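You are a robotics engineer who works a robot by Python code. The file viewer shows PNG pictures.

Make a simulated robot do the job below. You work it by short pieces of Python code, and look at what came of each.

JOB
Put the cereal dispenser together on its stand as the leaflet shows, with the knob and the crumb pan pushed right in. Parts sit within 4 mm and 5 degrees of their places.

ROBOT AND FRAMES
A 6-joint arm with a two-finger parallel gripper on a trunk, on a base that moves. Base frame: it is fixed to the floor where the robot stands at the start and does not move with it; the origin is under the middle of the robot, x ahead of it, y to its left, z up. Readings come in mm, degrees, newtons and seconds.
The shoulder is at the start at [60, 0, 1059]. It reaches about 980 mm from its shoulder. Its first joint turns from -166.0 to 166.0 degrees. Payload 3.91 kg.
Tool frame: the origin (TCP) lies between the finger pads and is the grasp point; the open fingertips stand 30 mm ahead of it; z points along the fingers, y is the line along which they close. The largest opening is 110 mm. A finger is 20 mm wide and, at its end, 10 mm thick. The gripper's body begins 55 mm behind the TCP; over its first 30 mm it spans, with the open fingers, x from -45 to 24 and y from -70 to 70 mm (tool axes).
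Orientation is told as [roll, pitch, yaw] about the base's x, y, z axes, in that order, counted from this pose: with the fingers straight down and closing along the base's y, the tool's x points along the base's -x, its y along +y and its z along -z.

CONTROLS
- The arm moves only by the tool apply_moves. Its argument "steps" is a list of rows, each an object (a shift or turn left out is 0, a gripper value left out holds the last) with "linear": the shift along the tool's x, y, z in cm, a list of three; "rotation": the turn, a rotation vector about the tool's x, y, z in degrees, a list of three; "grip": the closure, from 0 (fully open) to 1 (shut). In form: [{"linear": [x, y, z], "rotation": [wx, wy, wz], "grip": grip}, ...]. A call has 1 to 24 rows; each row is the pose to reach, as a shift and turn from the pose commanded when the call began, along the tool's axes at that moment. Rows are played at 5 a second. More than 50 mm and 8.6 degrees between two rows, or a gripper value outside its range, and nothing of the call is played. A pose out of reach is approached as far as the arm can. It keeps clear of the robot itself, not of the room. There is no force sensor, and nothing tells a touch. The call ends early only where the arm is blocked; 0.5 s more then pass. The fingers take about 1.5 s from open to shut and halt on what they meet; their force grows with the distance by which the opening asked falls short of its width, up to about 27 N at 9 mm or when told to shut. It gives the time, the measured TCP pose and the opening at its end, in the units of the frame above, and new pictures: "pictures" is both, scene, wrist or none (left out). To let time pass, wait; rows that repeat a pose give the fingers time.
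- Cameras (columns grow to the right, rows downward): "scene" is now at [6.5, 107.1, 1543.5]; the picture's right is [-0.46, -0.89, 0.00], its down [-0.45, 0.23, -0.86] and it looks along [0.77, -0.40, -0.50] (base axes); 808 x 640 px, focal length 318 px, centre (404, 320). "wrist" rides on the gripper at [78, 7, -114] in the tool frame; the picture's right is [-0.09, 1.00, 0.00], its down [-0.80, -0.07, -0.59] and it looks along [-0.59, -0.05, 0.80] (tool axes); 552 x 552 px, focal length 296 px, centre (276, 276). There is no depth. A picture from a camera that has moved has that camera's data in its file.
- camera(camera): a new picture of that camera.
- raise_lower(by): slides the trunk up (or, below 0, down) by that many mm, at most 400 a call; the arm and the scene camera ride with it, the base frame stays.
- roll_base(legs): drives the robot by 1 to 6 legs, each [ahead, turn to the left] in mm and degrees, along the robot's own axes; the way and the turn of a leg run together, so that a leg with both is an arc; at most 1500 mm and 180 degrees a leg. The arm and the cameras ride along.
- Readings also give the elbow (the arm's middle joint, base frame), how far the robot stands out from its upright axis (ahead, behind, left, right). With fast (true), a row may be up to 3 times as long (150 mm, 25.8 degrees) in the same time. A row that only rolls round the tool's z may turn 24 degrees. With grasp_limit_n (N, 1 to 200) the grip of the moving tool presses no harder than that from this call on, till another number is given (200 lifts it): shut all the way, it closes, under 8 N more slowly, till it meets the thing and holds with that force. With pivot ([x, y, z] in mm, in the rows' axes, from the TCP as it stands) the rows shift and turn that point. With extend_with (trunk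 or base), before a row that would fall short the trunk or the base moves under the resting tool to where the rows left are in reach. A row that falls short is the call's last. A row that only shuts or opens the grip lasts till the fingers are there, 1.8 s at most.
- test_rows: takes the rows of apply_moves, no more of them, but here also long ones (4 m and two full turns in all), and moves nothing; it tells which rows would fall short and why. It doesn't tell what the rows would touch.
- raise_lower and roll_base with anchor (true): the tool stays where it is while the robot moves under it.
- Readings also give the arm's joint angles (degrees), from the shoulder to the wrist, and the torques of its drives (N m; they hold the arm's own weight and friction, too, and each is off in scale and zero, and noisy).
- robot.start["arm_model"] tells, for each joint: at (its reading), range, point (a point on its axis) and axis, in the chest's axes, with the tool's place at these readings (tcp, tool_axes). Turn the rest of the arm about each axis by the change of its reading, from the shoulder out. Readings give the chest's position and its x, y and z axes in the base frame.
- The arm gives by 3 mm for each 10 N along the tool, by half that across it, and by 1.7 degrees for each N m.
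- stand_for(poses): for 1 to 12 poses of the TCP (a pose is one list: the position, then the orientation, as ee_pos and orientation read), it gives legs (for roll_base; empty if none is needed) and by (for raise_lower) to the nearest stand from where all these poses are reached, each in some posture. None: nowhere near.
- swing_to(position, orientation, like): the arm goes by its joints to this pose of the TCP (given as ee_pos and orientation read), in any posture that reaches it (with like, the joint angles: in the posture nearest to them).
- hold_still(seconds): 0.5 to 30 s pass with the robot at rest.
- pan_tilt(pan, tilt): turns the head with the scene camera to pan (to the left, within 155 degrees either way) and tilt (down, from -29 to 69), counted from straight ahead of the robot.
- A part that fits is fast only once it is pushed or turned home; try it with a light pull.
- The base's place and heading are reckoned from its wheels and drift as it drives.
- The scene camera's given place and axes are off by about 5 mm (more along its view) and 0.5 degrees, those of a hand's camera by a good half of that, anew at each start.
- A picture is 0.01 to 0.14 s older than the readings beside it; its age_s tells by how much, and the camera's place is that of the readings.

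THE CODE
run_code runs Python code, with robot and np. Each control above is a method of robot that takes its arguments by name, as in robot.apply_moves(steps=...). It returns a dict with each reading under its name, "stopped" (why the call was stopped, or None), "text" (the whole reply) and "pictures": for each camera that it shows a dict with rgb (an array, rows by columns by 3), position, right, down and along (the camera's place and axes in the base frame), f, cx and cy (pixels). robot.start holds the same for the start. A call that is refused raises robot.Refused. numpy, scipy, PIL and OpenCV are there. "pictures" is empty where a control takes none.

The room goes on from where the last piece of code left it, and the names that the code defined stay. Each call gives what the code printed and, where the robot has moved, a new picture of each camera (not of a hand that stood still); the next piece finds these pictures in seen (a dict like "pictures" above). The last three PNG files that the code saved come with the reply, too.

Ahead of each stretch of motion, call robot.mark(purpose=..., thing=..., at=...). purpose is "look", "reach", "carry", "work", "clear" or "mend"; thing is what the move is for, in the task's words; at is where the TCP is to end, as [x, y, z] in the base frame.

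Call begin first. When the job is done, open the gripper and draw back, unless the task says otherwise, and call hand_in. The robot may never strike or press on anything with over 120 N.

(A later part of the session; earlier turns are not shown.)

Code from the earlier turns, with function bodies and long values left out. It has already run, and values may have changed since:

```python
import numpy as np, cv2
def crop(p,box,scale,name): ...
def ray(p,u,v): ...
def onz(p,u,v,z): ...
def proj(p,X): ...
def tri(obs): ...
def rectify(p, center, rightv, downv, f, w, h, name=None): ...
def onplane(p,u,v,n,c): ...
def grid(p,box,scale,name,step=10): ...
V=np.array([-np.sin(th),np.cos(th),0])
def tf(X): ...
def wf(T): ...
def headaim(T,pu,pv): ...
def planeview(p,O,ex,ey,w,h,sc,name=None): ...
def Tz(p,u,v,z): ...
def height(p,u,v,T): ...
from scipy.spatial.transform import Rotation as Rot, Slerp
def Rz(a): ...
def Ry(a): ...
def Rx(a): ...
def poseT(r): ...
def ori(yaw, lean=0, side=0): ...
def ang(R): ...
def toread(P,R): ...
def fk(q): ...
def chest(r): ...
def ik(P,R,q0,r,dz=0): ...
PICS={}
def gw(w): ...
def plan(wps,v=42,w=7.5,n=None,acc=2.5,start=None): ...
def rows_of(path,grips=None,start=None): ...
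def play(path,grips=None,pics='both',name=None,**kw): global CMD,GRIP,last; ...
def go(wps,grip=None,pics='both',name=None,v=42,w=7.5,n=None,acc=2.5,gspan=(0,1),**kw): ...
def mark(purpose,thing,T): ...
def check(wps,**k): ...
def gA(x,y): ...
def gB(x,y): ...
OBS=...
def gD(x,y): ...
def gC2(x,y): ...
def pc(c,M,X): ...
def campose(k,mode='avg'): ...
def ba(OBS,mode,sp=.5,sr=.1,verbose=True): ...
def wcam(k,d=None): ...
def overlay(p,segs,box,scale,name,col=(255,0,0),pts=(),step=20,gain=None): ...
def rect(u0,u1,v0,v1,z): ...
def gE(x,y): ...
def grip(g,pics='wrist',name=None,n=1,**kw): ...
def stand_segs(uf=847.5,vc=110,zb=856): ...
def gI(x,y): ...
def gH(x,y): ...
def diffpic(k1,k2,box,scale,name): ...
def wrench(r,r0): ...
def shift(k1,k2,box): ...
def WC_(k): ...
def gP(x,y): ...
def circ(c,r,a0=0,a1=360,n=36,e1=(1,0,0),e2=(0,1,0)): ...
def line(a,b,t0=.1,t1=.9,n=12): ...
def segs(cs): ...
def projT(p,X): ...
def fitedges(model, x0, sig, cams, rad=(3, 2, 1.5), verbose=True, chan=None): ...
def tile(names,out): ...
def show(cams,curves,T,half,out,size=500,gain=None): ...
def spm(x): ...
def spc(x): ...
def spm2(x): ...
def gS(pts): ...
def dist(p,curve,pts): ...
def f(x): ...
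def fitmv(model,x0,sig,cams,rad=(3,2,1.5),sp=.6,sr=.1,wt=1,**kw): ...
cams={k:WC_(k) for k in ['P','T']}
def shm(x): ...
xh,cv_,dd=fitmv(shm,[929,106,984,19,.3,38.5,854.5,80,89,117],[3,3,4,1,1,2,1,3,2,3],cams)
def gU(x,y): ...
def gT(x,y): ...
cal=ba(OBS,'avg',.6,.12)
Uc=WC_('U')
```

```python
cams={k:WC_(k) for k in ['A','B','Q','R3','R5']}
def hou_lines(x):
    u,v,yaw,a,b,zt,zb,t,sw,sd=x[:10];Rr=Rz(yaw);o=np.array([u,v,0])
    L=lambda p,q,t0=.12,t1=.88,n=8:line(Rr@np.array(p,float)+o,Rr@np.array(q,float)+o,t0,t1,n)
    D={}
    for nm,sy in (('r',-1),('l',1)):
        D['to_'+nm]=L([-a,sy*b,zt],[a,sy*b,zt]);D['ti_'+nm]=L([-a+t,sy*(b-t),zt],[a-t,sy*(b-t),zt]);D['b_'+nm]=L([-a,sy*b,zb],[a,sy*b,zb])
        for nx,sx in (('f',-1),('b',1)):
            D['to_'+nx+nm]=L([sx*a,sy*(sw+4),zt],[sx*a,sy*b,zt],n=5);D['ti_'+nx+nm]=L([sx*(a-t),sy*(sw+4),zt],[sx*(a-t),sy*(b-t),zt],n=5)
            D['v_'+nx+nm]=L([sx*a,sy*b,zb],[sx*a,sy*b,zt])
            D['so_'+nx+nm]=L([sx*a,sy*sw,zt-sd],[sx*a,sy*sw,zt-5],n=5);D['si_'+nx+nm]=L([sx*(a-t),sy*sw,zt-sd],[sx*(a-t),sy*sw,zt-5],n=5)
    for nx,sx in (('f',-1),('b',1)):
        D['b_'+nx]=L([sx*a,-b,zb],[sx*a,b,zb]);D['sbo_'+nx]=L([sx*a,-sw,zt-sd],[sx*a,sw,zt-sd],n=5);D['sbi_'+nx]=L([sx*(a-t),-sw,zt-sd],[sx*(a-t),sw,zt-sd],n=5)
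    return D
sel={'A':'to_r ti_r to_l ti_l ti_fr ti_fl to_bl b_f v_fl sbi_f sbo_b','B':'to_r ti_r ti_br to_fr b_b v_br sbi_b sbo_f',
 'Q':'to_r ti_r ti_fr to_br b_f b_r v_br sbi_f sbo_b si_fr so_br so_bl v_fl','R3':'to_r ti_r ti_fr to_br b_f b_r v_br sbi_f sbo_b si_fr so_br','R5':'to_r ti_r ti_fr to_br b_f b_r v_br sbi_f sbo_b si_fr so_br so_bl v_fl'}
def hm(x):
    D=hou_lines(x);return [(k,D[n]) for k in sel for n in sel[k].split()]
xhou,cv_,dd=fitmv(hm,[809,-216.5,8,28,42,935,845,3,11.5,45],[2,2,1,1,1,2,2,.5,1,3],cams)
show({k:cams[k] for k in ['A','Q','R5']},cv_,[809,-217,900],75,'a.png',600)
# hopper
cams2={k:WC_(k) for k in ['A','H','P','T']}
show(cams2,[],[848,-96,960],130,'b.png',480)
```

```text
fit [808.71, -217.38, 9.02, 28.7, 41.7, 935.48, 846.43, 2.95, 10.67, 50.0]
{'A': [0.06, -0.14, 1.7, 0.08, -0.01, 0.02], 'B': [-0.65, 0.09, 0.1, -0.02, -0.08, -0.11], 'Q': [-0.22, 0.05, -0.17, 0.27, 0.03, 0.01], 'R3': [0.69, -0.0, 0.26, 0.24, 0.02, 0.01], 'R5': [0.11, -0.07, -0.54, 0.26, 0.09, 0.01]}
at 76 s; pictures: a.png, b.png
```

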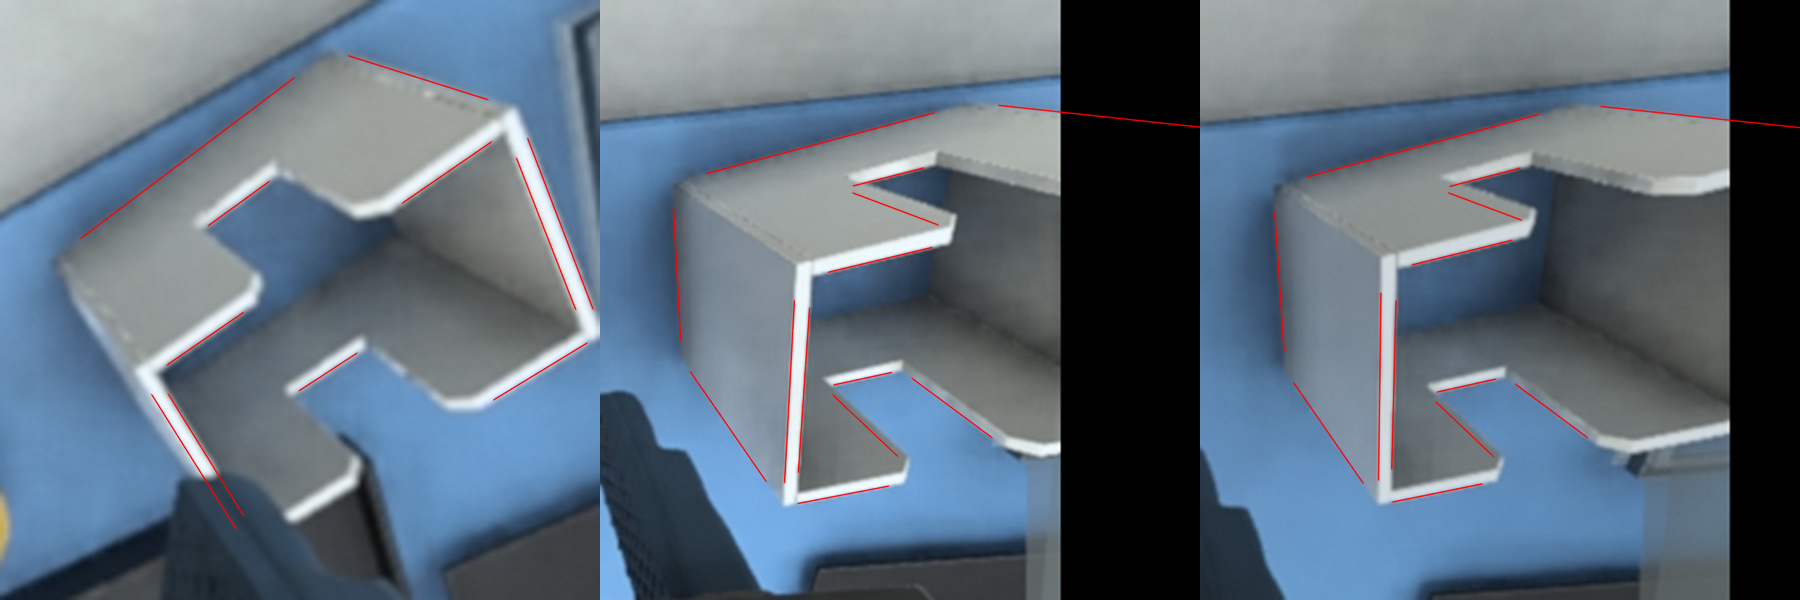

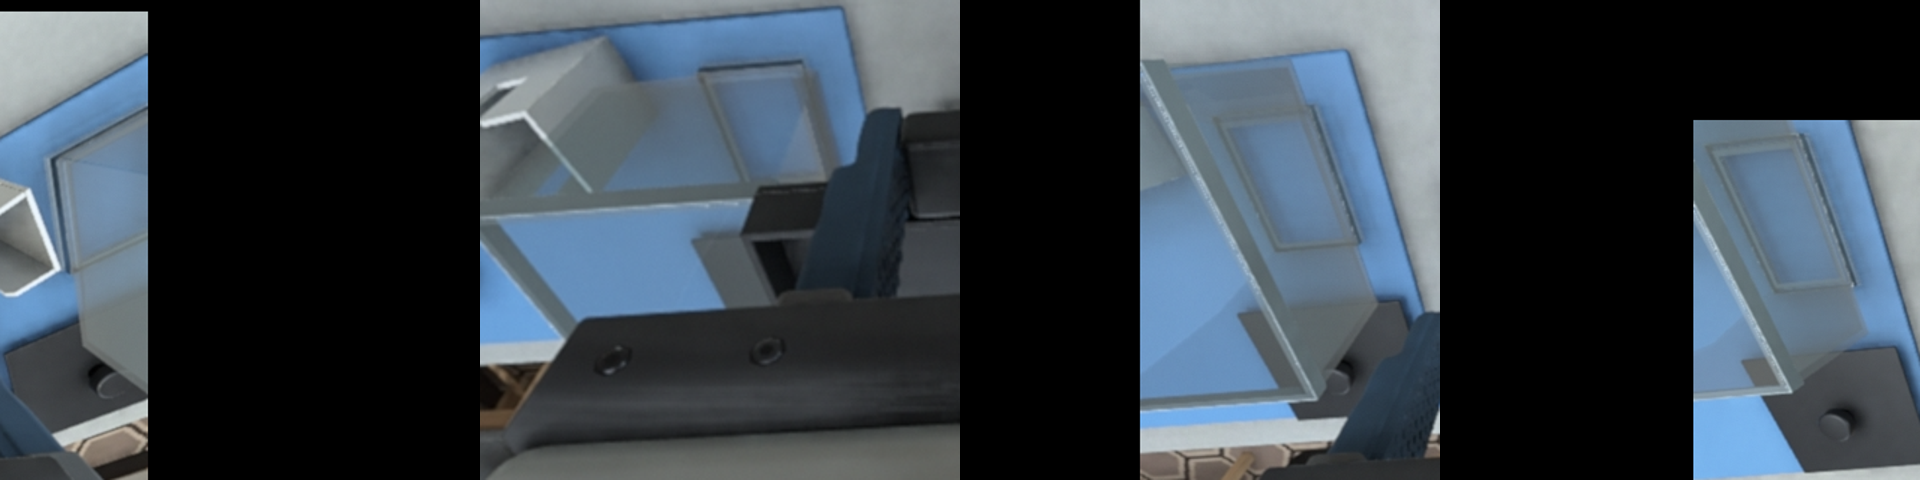

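```python
mark('clear','spout',[925,100,1075])
play([(np.array([928.3,105.7,1024.5]),ori(0))],None,None)
grip(gw(52),pics=None)
mark('reach','housing',[815,-257,940])
go([([926,102,1065],ori(0)),([880,-40,1090],ori(3)),([830,-215,1070],ori(8)),([815,-257,985],ori(9))],grip=gw(36),gspan=(.3,.9),name='V')
Vc=WC_('V')
sel['V']='to_r ti_r to_l ti_l ti_fr ti_fl to_bl b_f v_fl sbi_f sbo_b'
overlay(Vc,segs(hou_lines(xhou).values()),(200,80,552,340),4,'a.png')
rectify(PICS['V']['scene'],wf([930,105,990]),-V,None,5000,900,800,'b.png');
```

```text
t 76.4 P [ 928.3  105.8 1025.3] ang [-0.1  0.1  0. ] err [-0.   0.1  0.8] [-0.  -0.1 -0. ] w 36.2 q [-21.6, 46.2, 0.0, 62.4, 0.0, 71.4, 19.1] tq [1.73, -23.51, 0.7, -6.38, -0.54, 0.09, 0.02]
t 77.2 P [ 929.4  103.1 1022.6] ang [-0.1 -0.   0. ] err [ 1.1 -2.6 -1.9] [ 0.   0.  -0.1] w 52.0 q [-21.4, 46.1, 0.0, 62.7, 0.0, 71.1, 19.0] tq [-0.16, -26.78, 0.34, -8.35, -0.06, -0.04, -0.04]
t 80.5 P [ 818.1 -259.6  986.3] ang [ 9.1 -0.1  0. ] err [ 3.1 -2.6  1.3] [-0.   0.1  0.1] w 36.0 q [12.6, 30.3, 0.0, 97.7, 0.0, 52.2, -24.2] tq [-0.88, -20.66, 0.58, -7.69, -0.15, 0.13, 0.06]
at 80 s; pictures: scene, wrist, a.png, b.png
```

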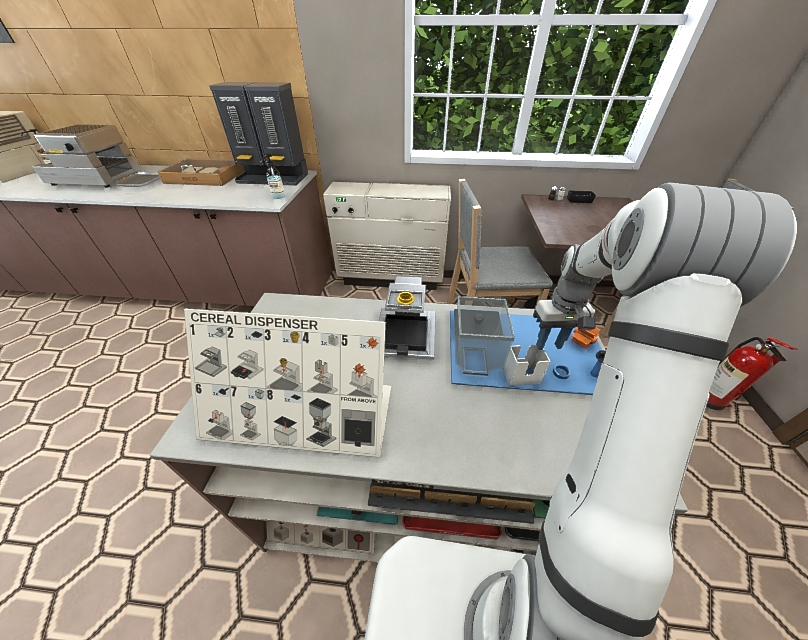

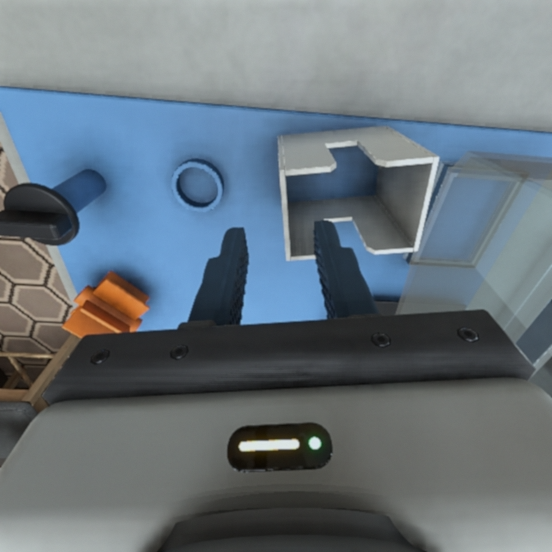

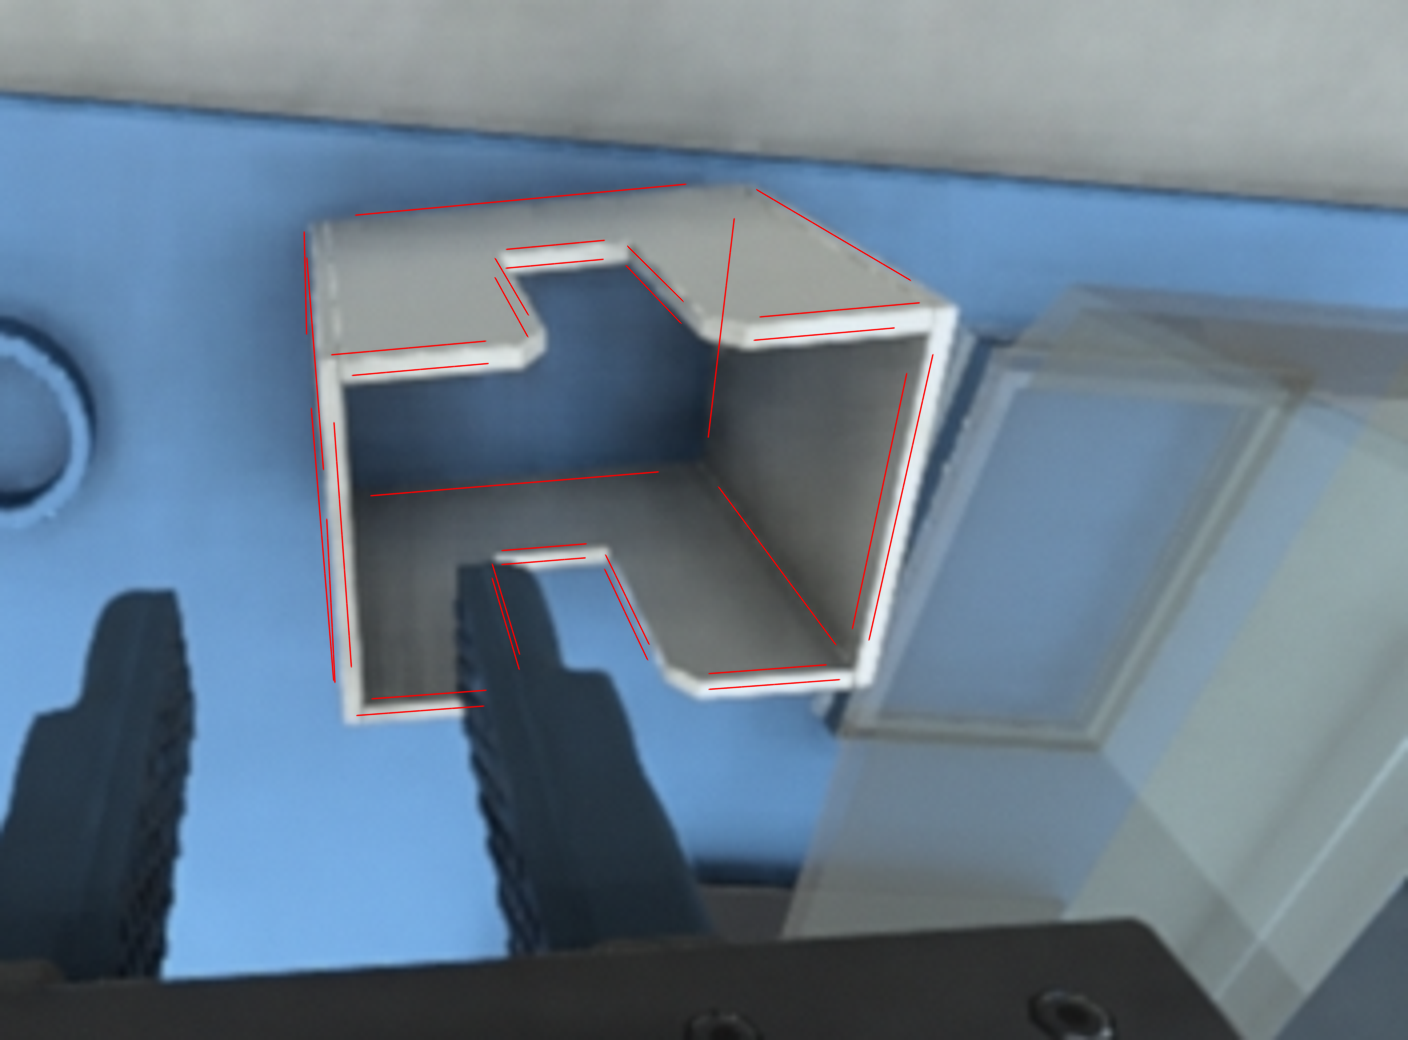

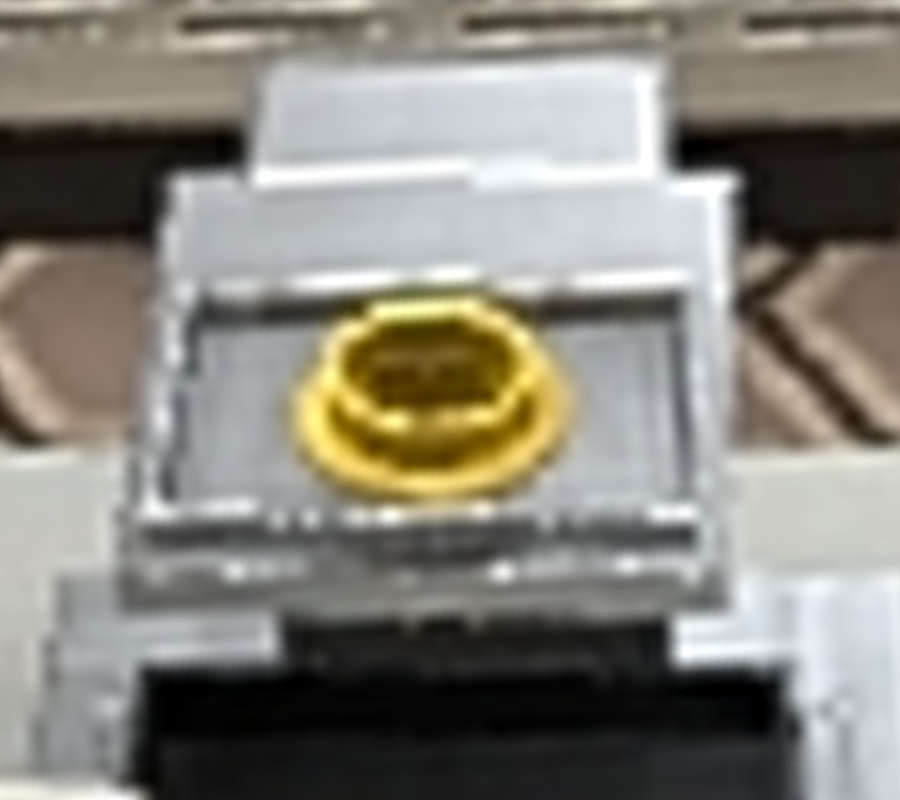

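```python
selV='to_r ti_r to_l ti_l ti_fr ti_fl to_bl b_f v_fl sbi_f'.split()
def hmV(x):
    D=hou_lines(np.r_[x[:3],xhou[3:5],xhou[5]+x[3],xhou[6]+x[3],xhou[7:]]);return [('V',D[n]) for n in selV]
xv=fitedges(hmV,[809.5,-216.2,9,0],[2,2,1,1],{'V':Vc})
g=np.array([xv[0],xv[1],0])+Rz(xv[2])@[0,-40.2,0]+[0,0,939.5+xv[3]];print(g,campose('V')[0])
CMD=list(campose('V'))
go([(g+[0,0,22],ori(xv[2])),(g,ori(xv[2]))],grip=gw(22),gspan=(.5,1),v=16,pics=None)
grip(1.0,name='W')
mark('carry','housing',[928.5,65.4,1081])
go([(g+[0,-2,15],ori(xv[2])),(g+[0,-12,75],ori(xv[2]-2))],v=25,name='W2')
diffpic('W','W2',(200,130,552,340),4,'a.png')
```

```text
fit [808.95, -216.05, 9.01, 1.64] med res 0.18 n 68 / 68
[ 815.2 -255.8  941.1] [ 818.3 -258.9  986.1]
t 82.1 P [ 812.4 -255.1  938.8] ang [9.  0.2 0.2] err [-2.9  0.6 -2.3] [ 0.2 -0.2 -0.1] w 22.5 q [12.4, 33.2, 0.0, 101.1, 0.2, 45.6, -23.9] tq [0.17, -21.06, 0.96, -7.28, -0.03, -0.03, -0.05]
t 82.9 P [ 812.5 -254.2  939.2] ang [9.  0.2 0.2] err [-2.8  1.5 -1.9] [ 0.2 -0.2 -0.1] w 2.5 q [12.5, 33.1, 0.0, 101.3, 0.2, 45.5, -23.9] tq [-0.17, -21.34, 0.33, -6.91, -0.12, -0.04, 0.05]
t 84.4 P [ 812.7 -268.8 1013.2] ang [7.1 0.2 0. ] err [-2.5 -1.1 -2.9] [ 0.  -0.2  0. ] w 2.5 q [13.7, 27.7, 0.0, 97.1, 0.0, 54.9, -23.2] tq [0.32, -19.86, 0.82, -8.51, -0.07, 0.05, 0.03]
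at 84 s; pictures: scene, wrist, a.png
```

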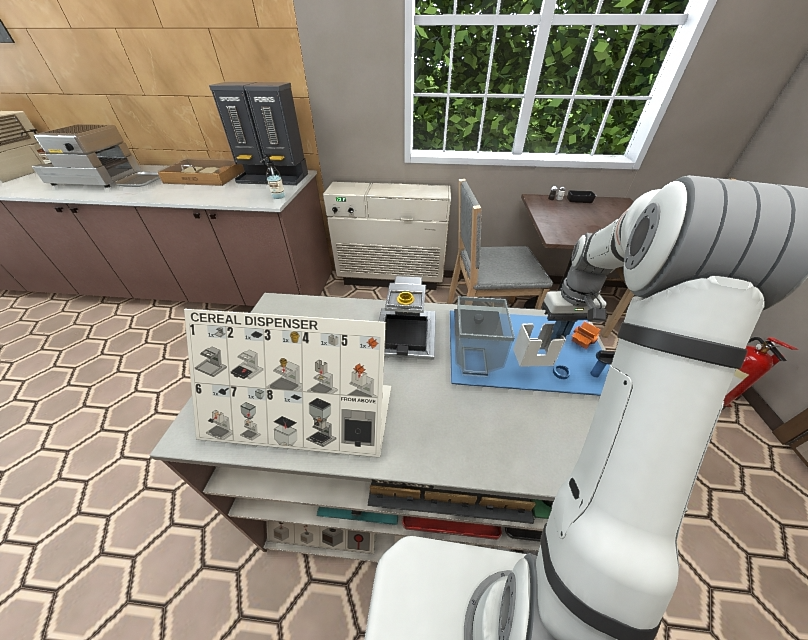

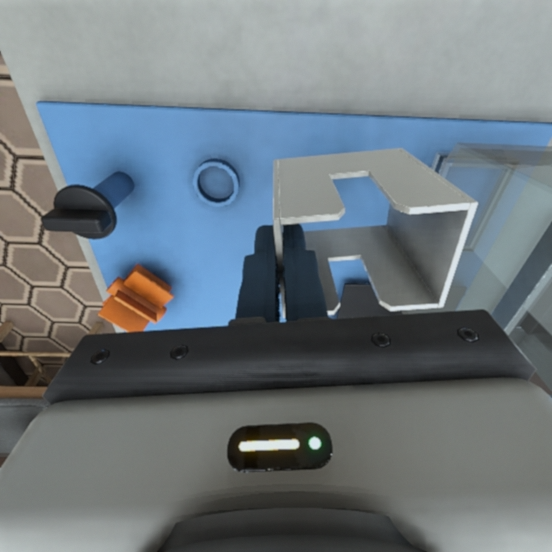

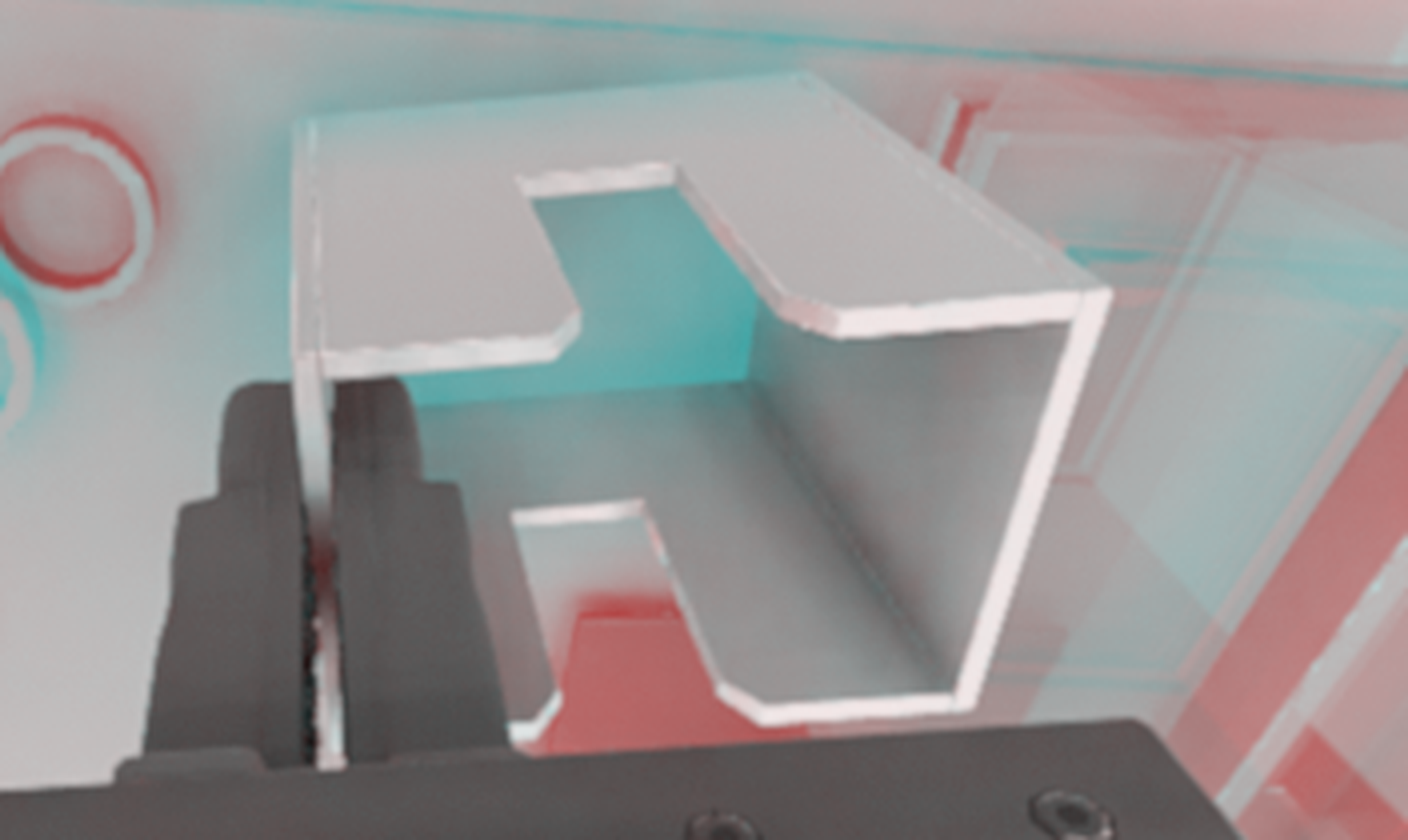

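```python
CMD[0]=CMD[0]+[-2.6,0.2,-2.4]
W2=WC_('W2');Pw,Rw=campose('W2')
HD=np.r_[0,0,0,xhou[3:5],89.3,0,xhou[7:]]
HL=hou_lines(HD)
def rigid(x): return np.array(x[:3]),Rz(x[3])@Ry(x[4])@Rx(x[5])
selW='to_l ti_l ti_fr ti_fl to_bl b_f v_fl v_fr sbi_f sbo_b si_fr si_fl so_bl so_br'.split()
def hmW(x,k='W2'):
    o,Rr=rigid(x);return [(k,HL[n]@Rr.T+o) for n in selW]
x0=np.r_[Pw+Rz(7)@[2.5,40.2,-93],7,0,0]
xw=fitedges(hmW,x0,[3,1,2,1,1,1],{'W2':W2})
o,Rr=rigid(xw);HO=Rw.T@(o-Pw);HR=Rw.T@Rr;print(HO,ang(Rw))
overlay(W2,segs([c for _,c in hmW(xw)]),(200,130,552,340),4,'a.png')
def toolfor(o,Rr,HO,HR):
    Rt=Rr@HR.T;return np.array(o,float)-Rt@HO,Rt
tp,tr=toolfor([928.5,105.6,1016],Rz(.3),HO,HR);print(tp,ang(tr))
go([([822,-262,1100],ori(6)),([850,-200,1145],ori(4)),([905,-10,1145],ori(1)),(tp,tr)],name='X',v=40)
Xc=WC_('X')
overlay(Xc,[],(220,90,500,330),5.5,'b.png')
```

```text
fit [810.64, -228.88, 921.0, 7.06, 0.05, -0.06] med res 0.17 n 77 / 85
[-2.9 40.1 92.5] [ 7.1  0.2 -0.1]
[ 925.4   65.5 1108.5] [0.3 0.2 0. ]
t 87.7 P [ 928.7   67.9 1107.1] ang [0.3 0.2 0.1] err [ 3.2  2.4 -1.4] [0.1 0.  0.1] w 2.5 q [-18.5, 41.5, 0.0, 57.9, 0.0, 80.3, 15.6] tq [0.12, -25.34, 0.46, -9.36, 0.06, 0.07, 0.09]
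at 88 s; pictures: scene, wrist, a.png, b.png
```

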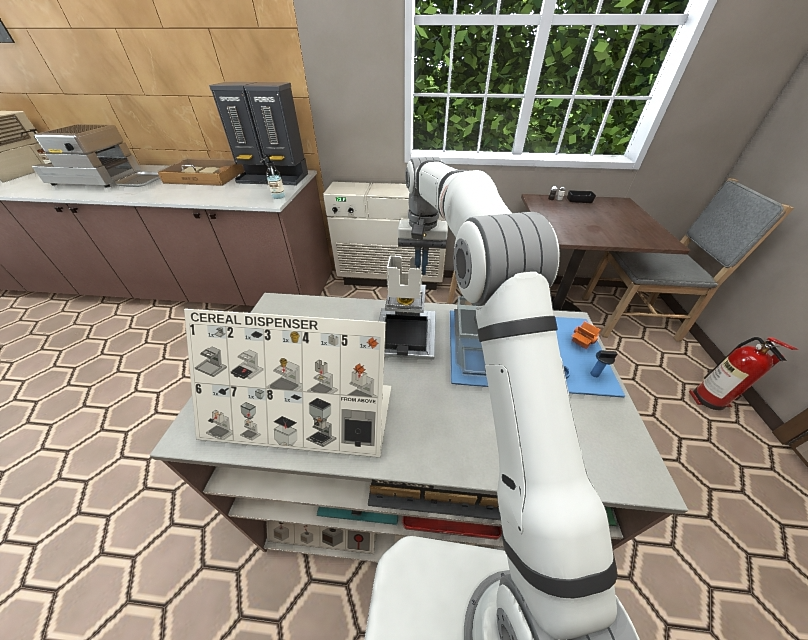

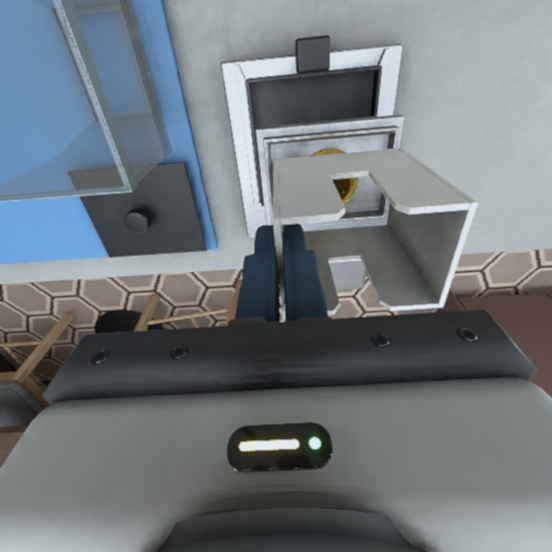

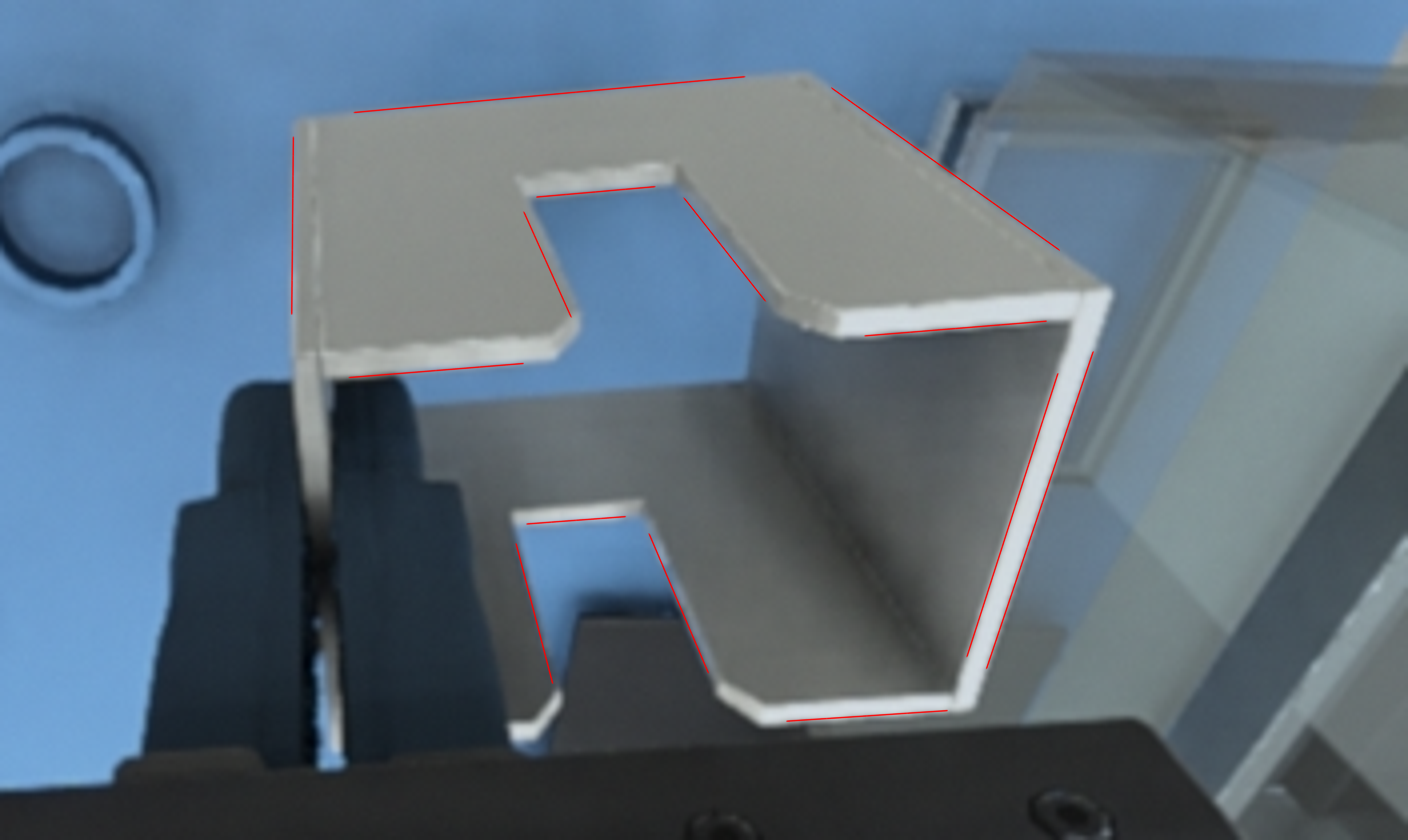

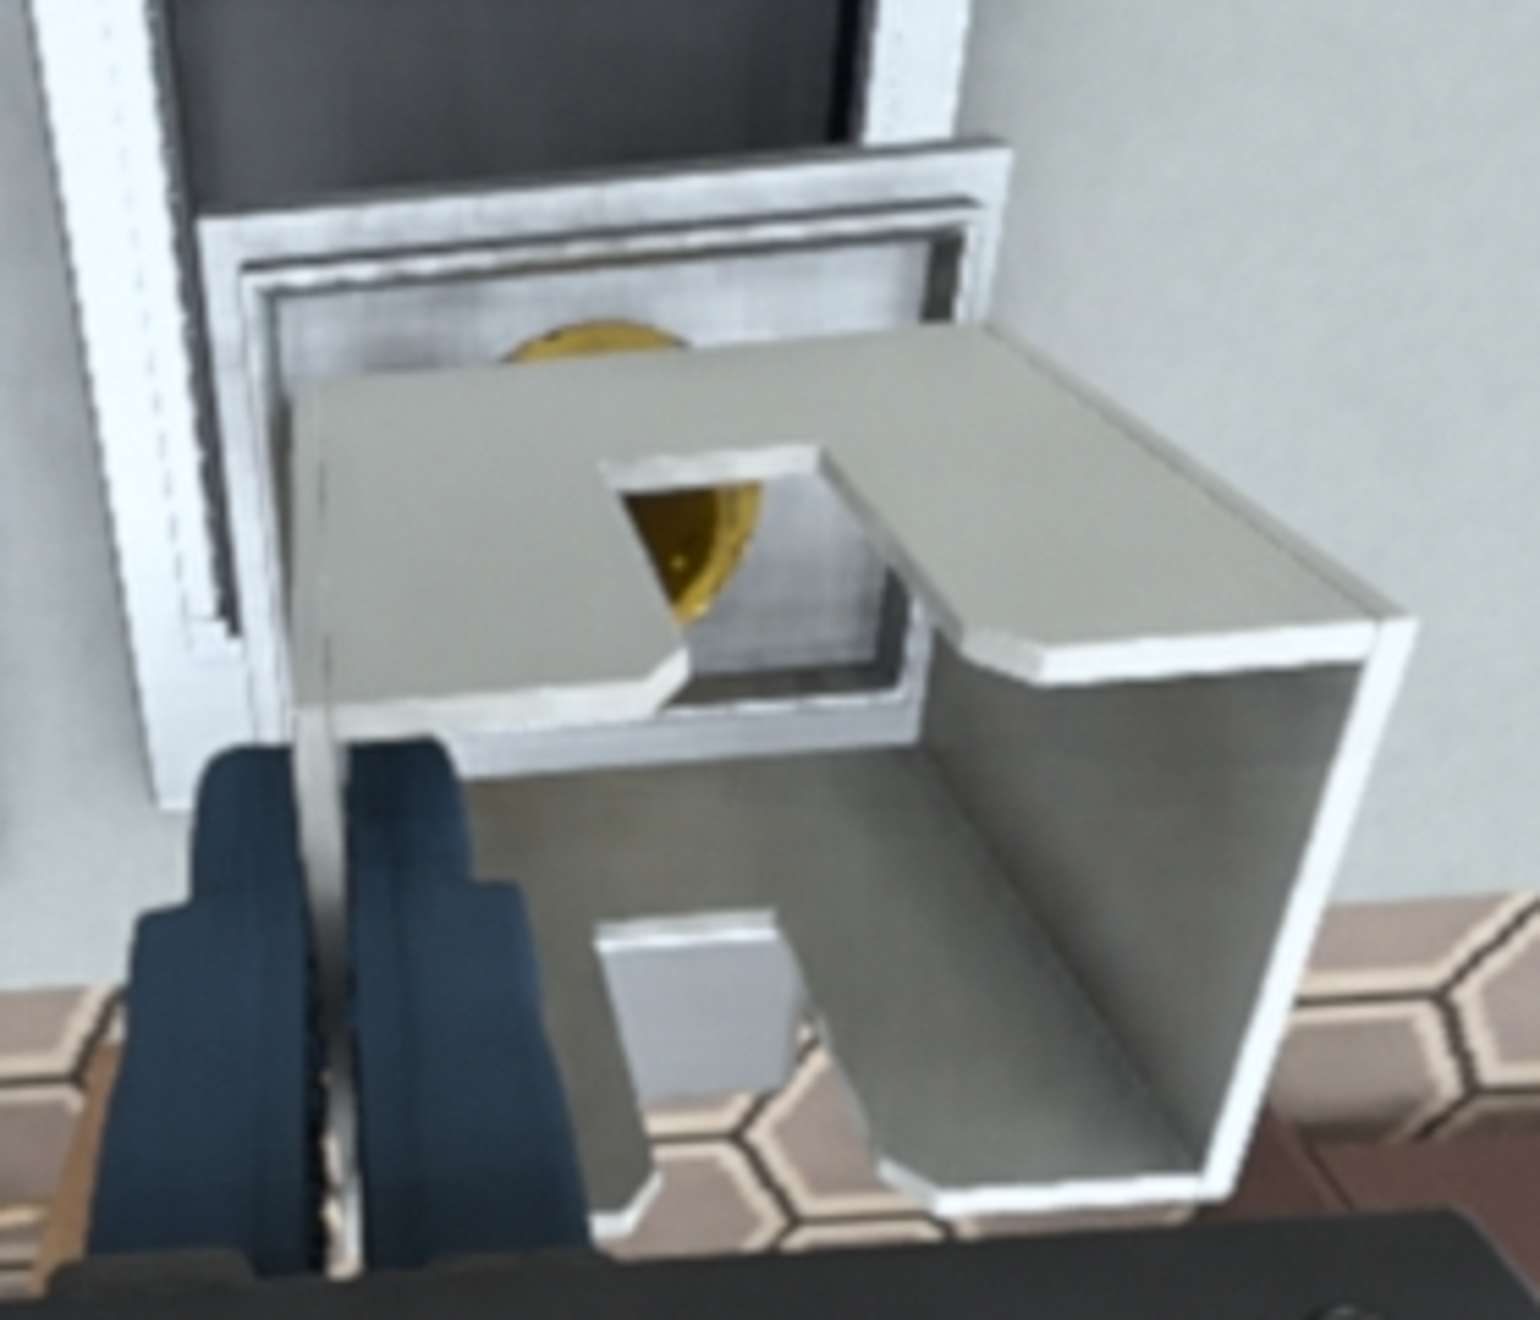

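```python
def gX(x,y): return (220+x/5.5,90+y/5.5)
print(campose('X')[0],[Tz(Xc,*gX(*q),988) for q in [(198,221),(1014,150)]],[Tz(Xc,*gX(*q),995.6) for q in [(241,270),(983,207)]],Tz(Xc,*gX(875,661),988),Tz(Xc,*gX(896,690),995.6))
Px,Rx_=campose('X');print('housing now',Px+Rx_@HO, shift('W2','X',(330,165,400,215)))
tp,tr=toolfor([928.3,105.3,999.5],Rz(.3),HO,HR)
go([(tp,tr)],v=7,name='Y')
Yc=WC_('Y');Py,Ry_=campose('Y');print('housing now',Py+Ry_@HO)
overlay(Yc,[],(245,110,430,250),8,'b.png')
```

```text
[ 928.    67.4 1106.8] [array([888.7,  54.5, 988. ]), array([888.8, 157.6, 988. ])] [array([893.4,  59.8, 995.6]), array([893.5, 152. , 995.6])] [956.8 148.9 988. ] [958.1 150.  995.6]
housing now [ 930.9  107.6 1014.4] [0.01, 0.1]
t 89.0 P [ 927.8   66.  1092. ] ang [0.3 0.2 0.1] err [2.6 0.8 0. ] [0.1 0.  0.1] w 2.5 q [-18.4, 41.3, 0.0, 60.6, 0.0, 77.8, 15.5] tq [0.03, -25.32, 0.66, -8.75, 0.02, -0.07, 0.01]
housing now [930.5 106.8 999.9]
at 89 s; pictures: scene, wrist, b.png
```

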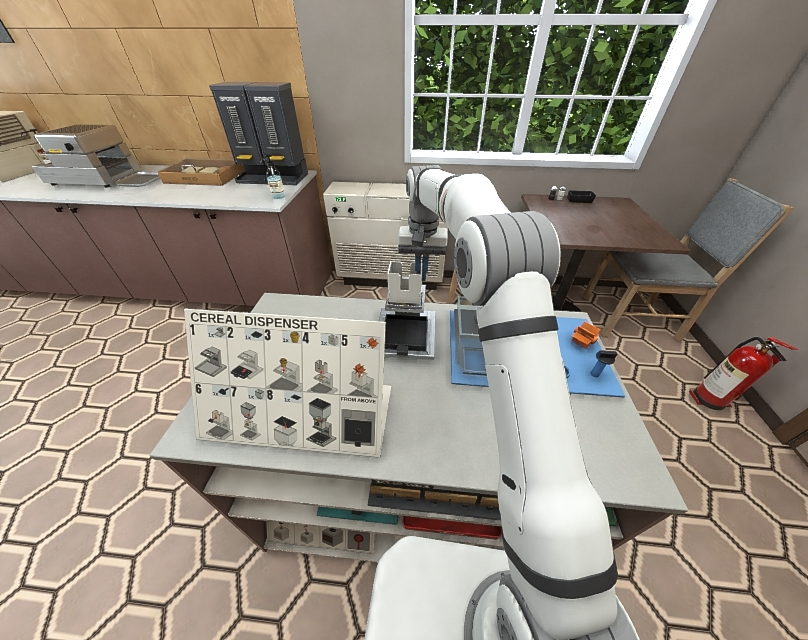

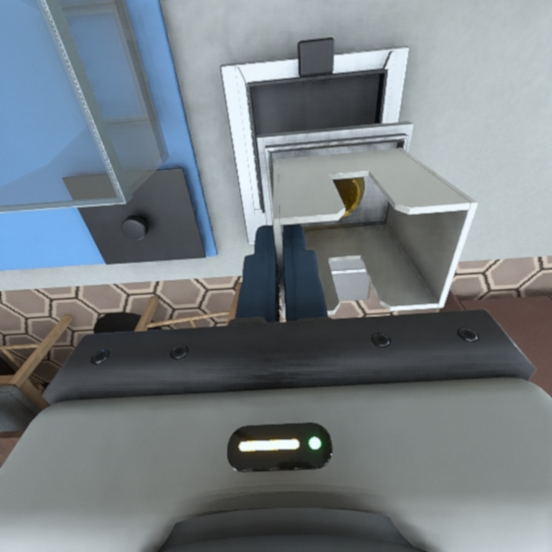

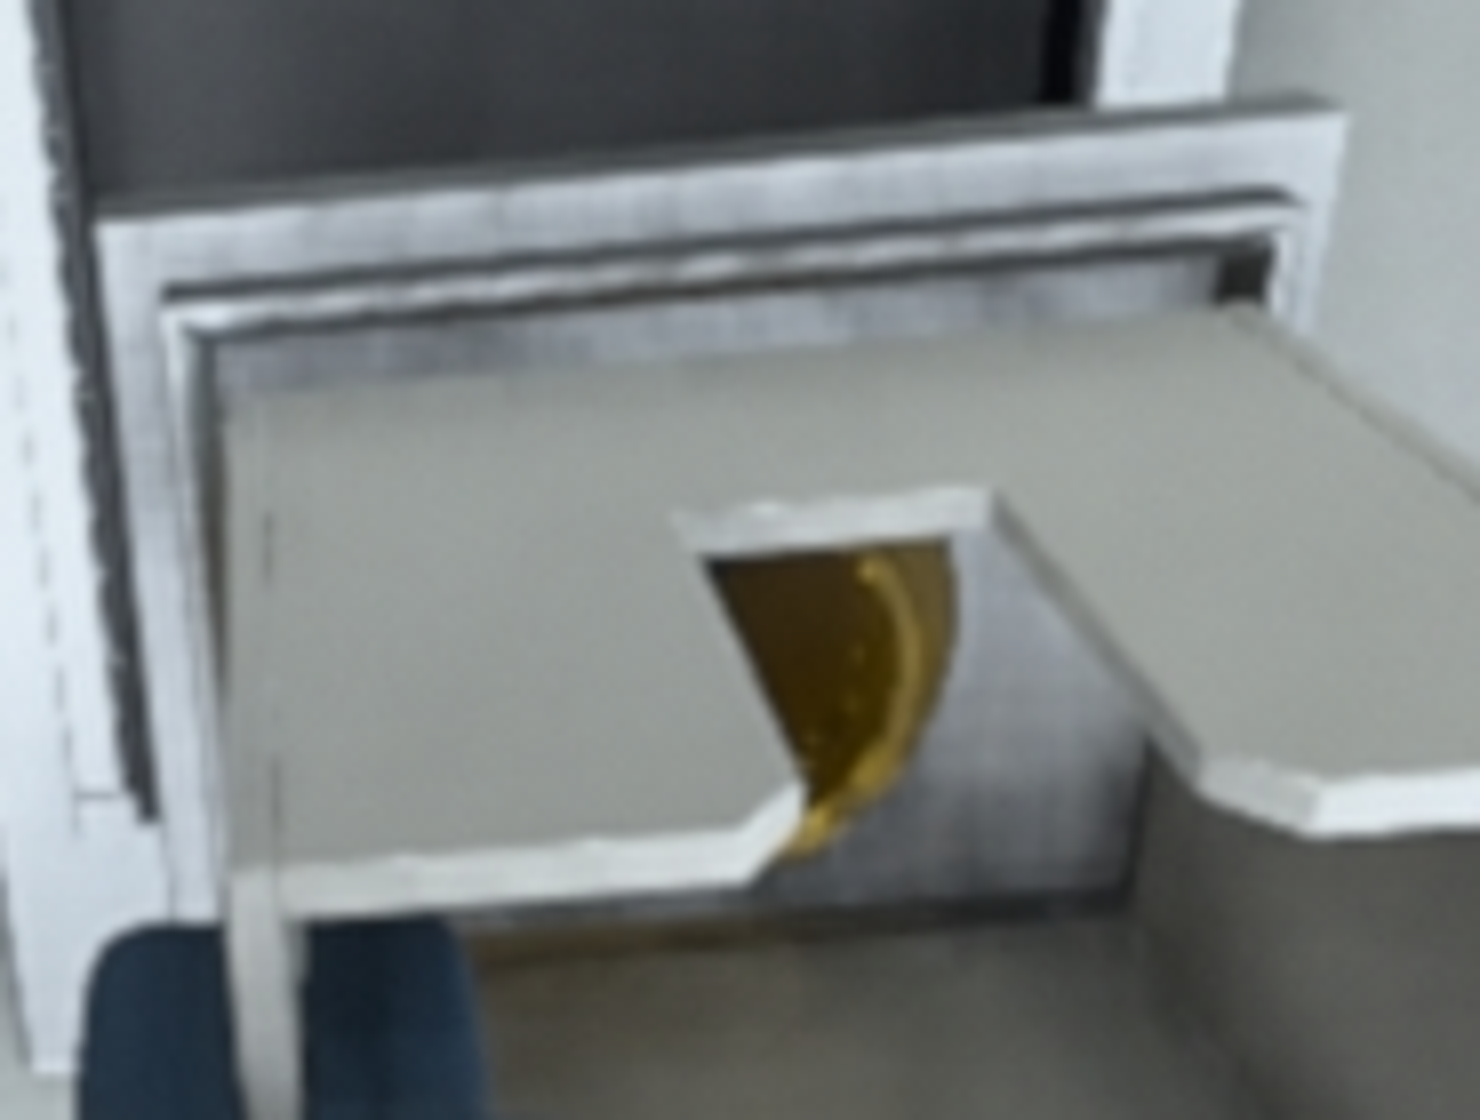

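```python
def gY(x,y): return (245+x/8,110+y/8)
print([Tz(Yc,*gY(*q),995.6) for q in [(160,314),(1302,207),(190,335),(1270,237)]],[Tz(Yc,*gY(*q),988) for q in [(470,935),(1120,882),(1217,280),(218,400),(97,228),(1347,115)]])
print([Tz(Yc,*gY(*q),1000) for q in [(222,392),(1258,303)]])
fr=Tz(Yc,*gY(730,286),995.6)[0];bk=Tz(Yc,*gY(800,908),988)[0];print(fr,bk,(fr+bk)/2)
```

```text
[array([896.3,  59.8, 995.6]), array([895.6, 152.5, 995.6]), array([898.1,  62.1, 995.6]), array([897.7, 150.3, 995.6])] [array([959.2,  84.5, 988. ]), array([958.7, 148.9, 988. ]), array([902.6, 149.4, 988. ]), array([905.5,  63.8, 988. ]), array([890.8,  54.9, 988. ]), array([890.6, 158. , 988. ])]
[array([ 901.7,   64.5, 1000. ]), array([ 901.6,  148.5, 1000. ])]
897.9091431271909 958.9228009301613 928.4159720286762
at 89 s; pictures: none, as the robot has not moved
```

```python
c0=CMD[0].copy();Rc=CMD[1]
play([(c0+[-1.2,-.4,-1],Rc),(c0+[-1.4,-.4,-4],Rc),(c0+[-1.4,-.4,-8],Rc),(c0+[-1.4,-.4,-12],Rc),(c0+[-1.4,-.4,-14.5],Rc)],name='Z')
Zc=WC_('Z');Pz,Rz_=campose('Z');print('housing now',Pz+Rz_@HO,wrench(PICS['Z']['r'],PICS['Y']['r']),shift('W2','Z',(330,165,400,215)))
overlay(Zc,[],(245,110,430,250),8,'b.png')
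rectify(PICS['Z']['scene'],wf([930,105,1020]),-V,None,5000,900,900,'c.png');
```

```text
t 90.3 P [ 924.7   66.3 1080.4] ang [0.4 0.4 0.1] err [0.9 1.5 2.9] [ 0.1 -0.2  0.2] w 2.5 q [-18.5, 41.2, 0.0, 62.6, 0.0, 75.7, 15.5] tq [-0.42, -21.08, 0.55, -5.68, 0.09, 0.42, 0.04]
housing now [928.8 106.8 988.4] ('F', [2.6, 0.0, 6.6], 'M', [0.07, 0.05, 0.03]) [-0.45, -0.74]
at 90 s; pictures: scene, wrist, b.png, c.png
```

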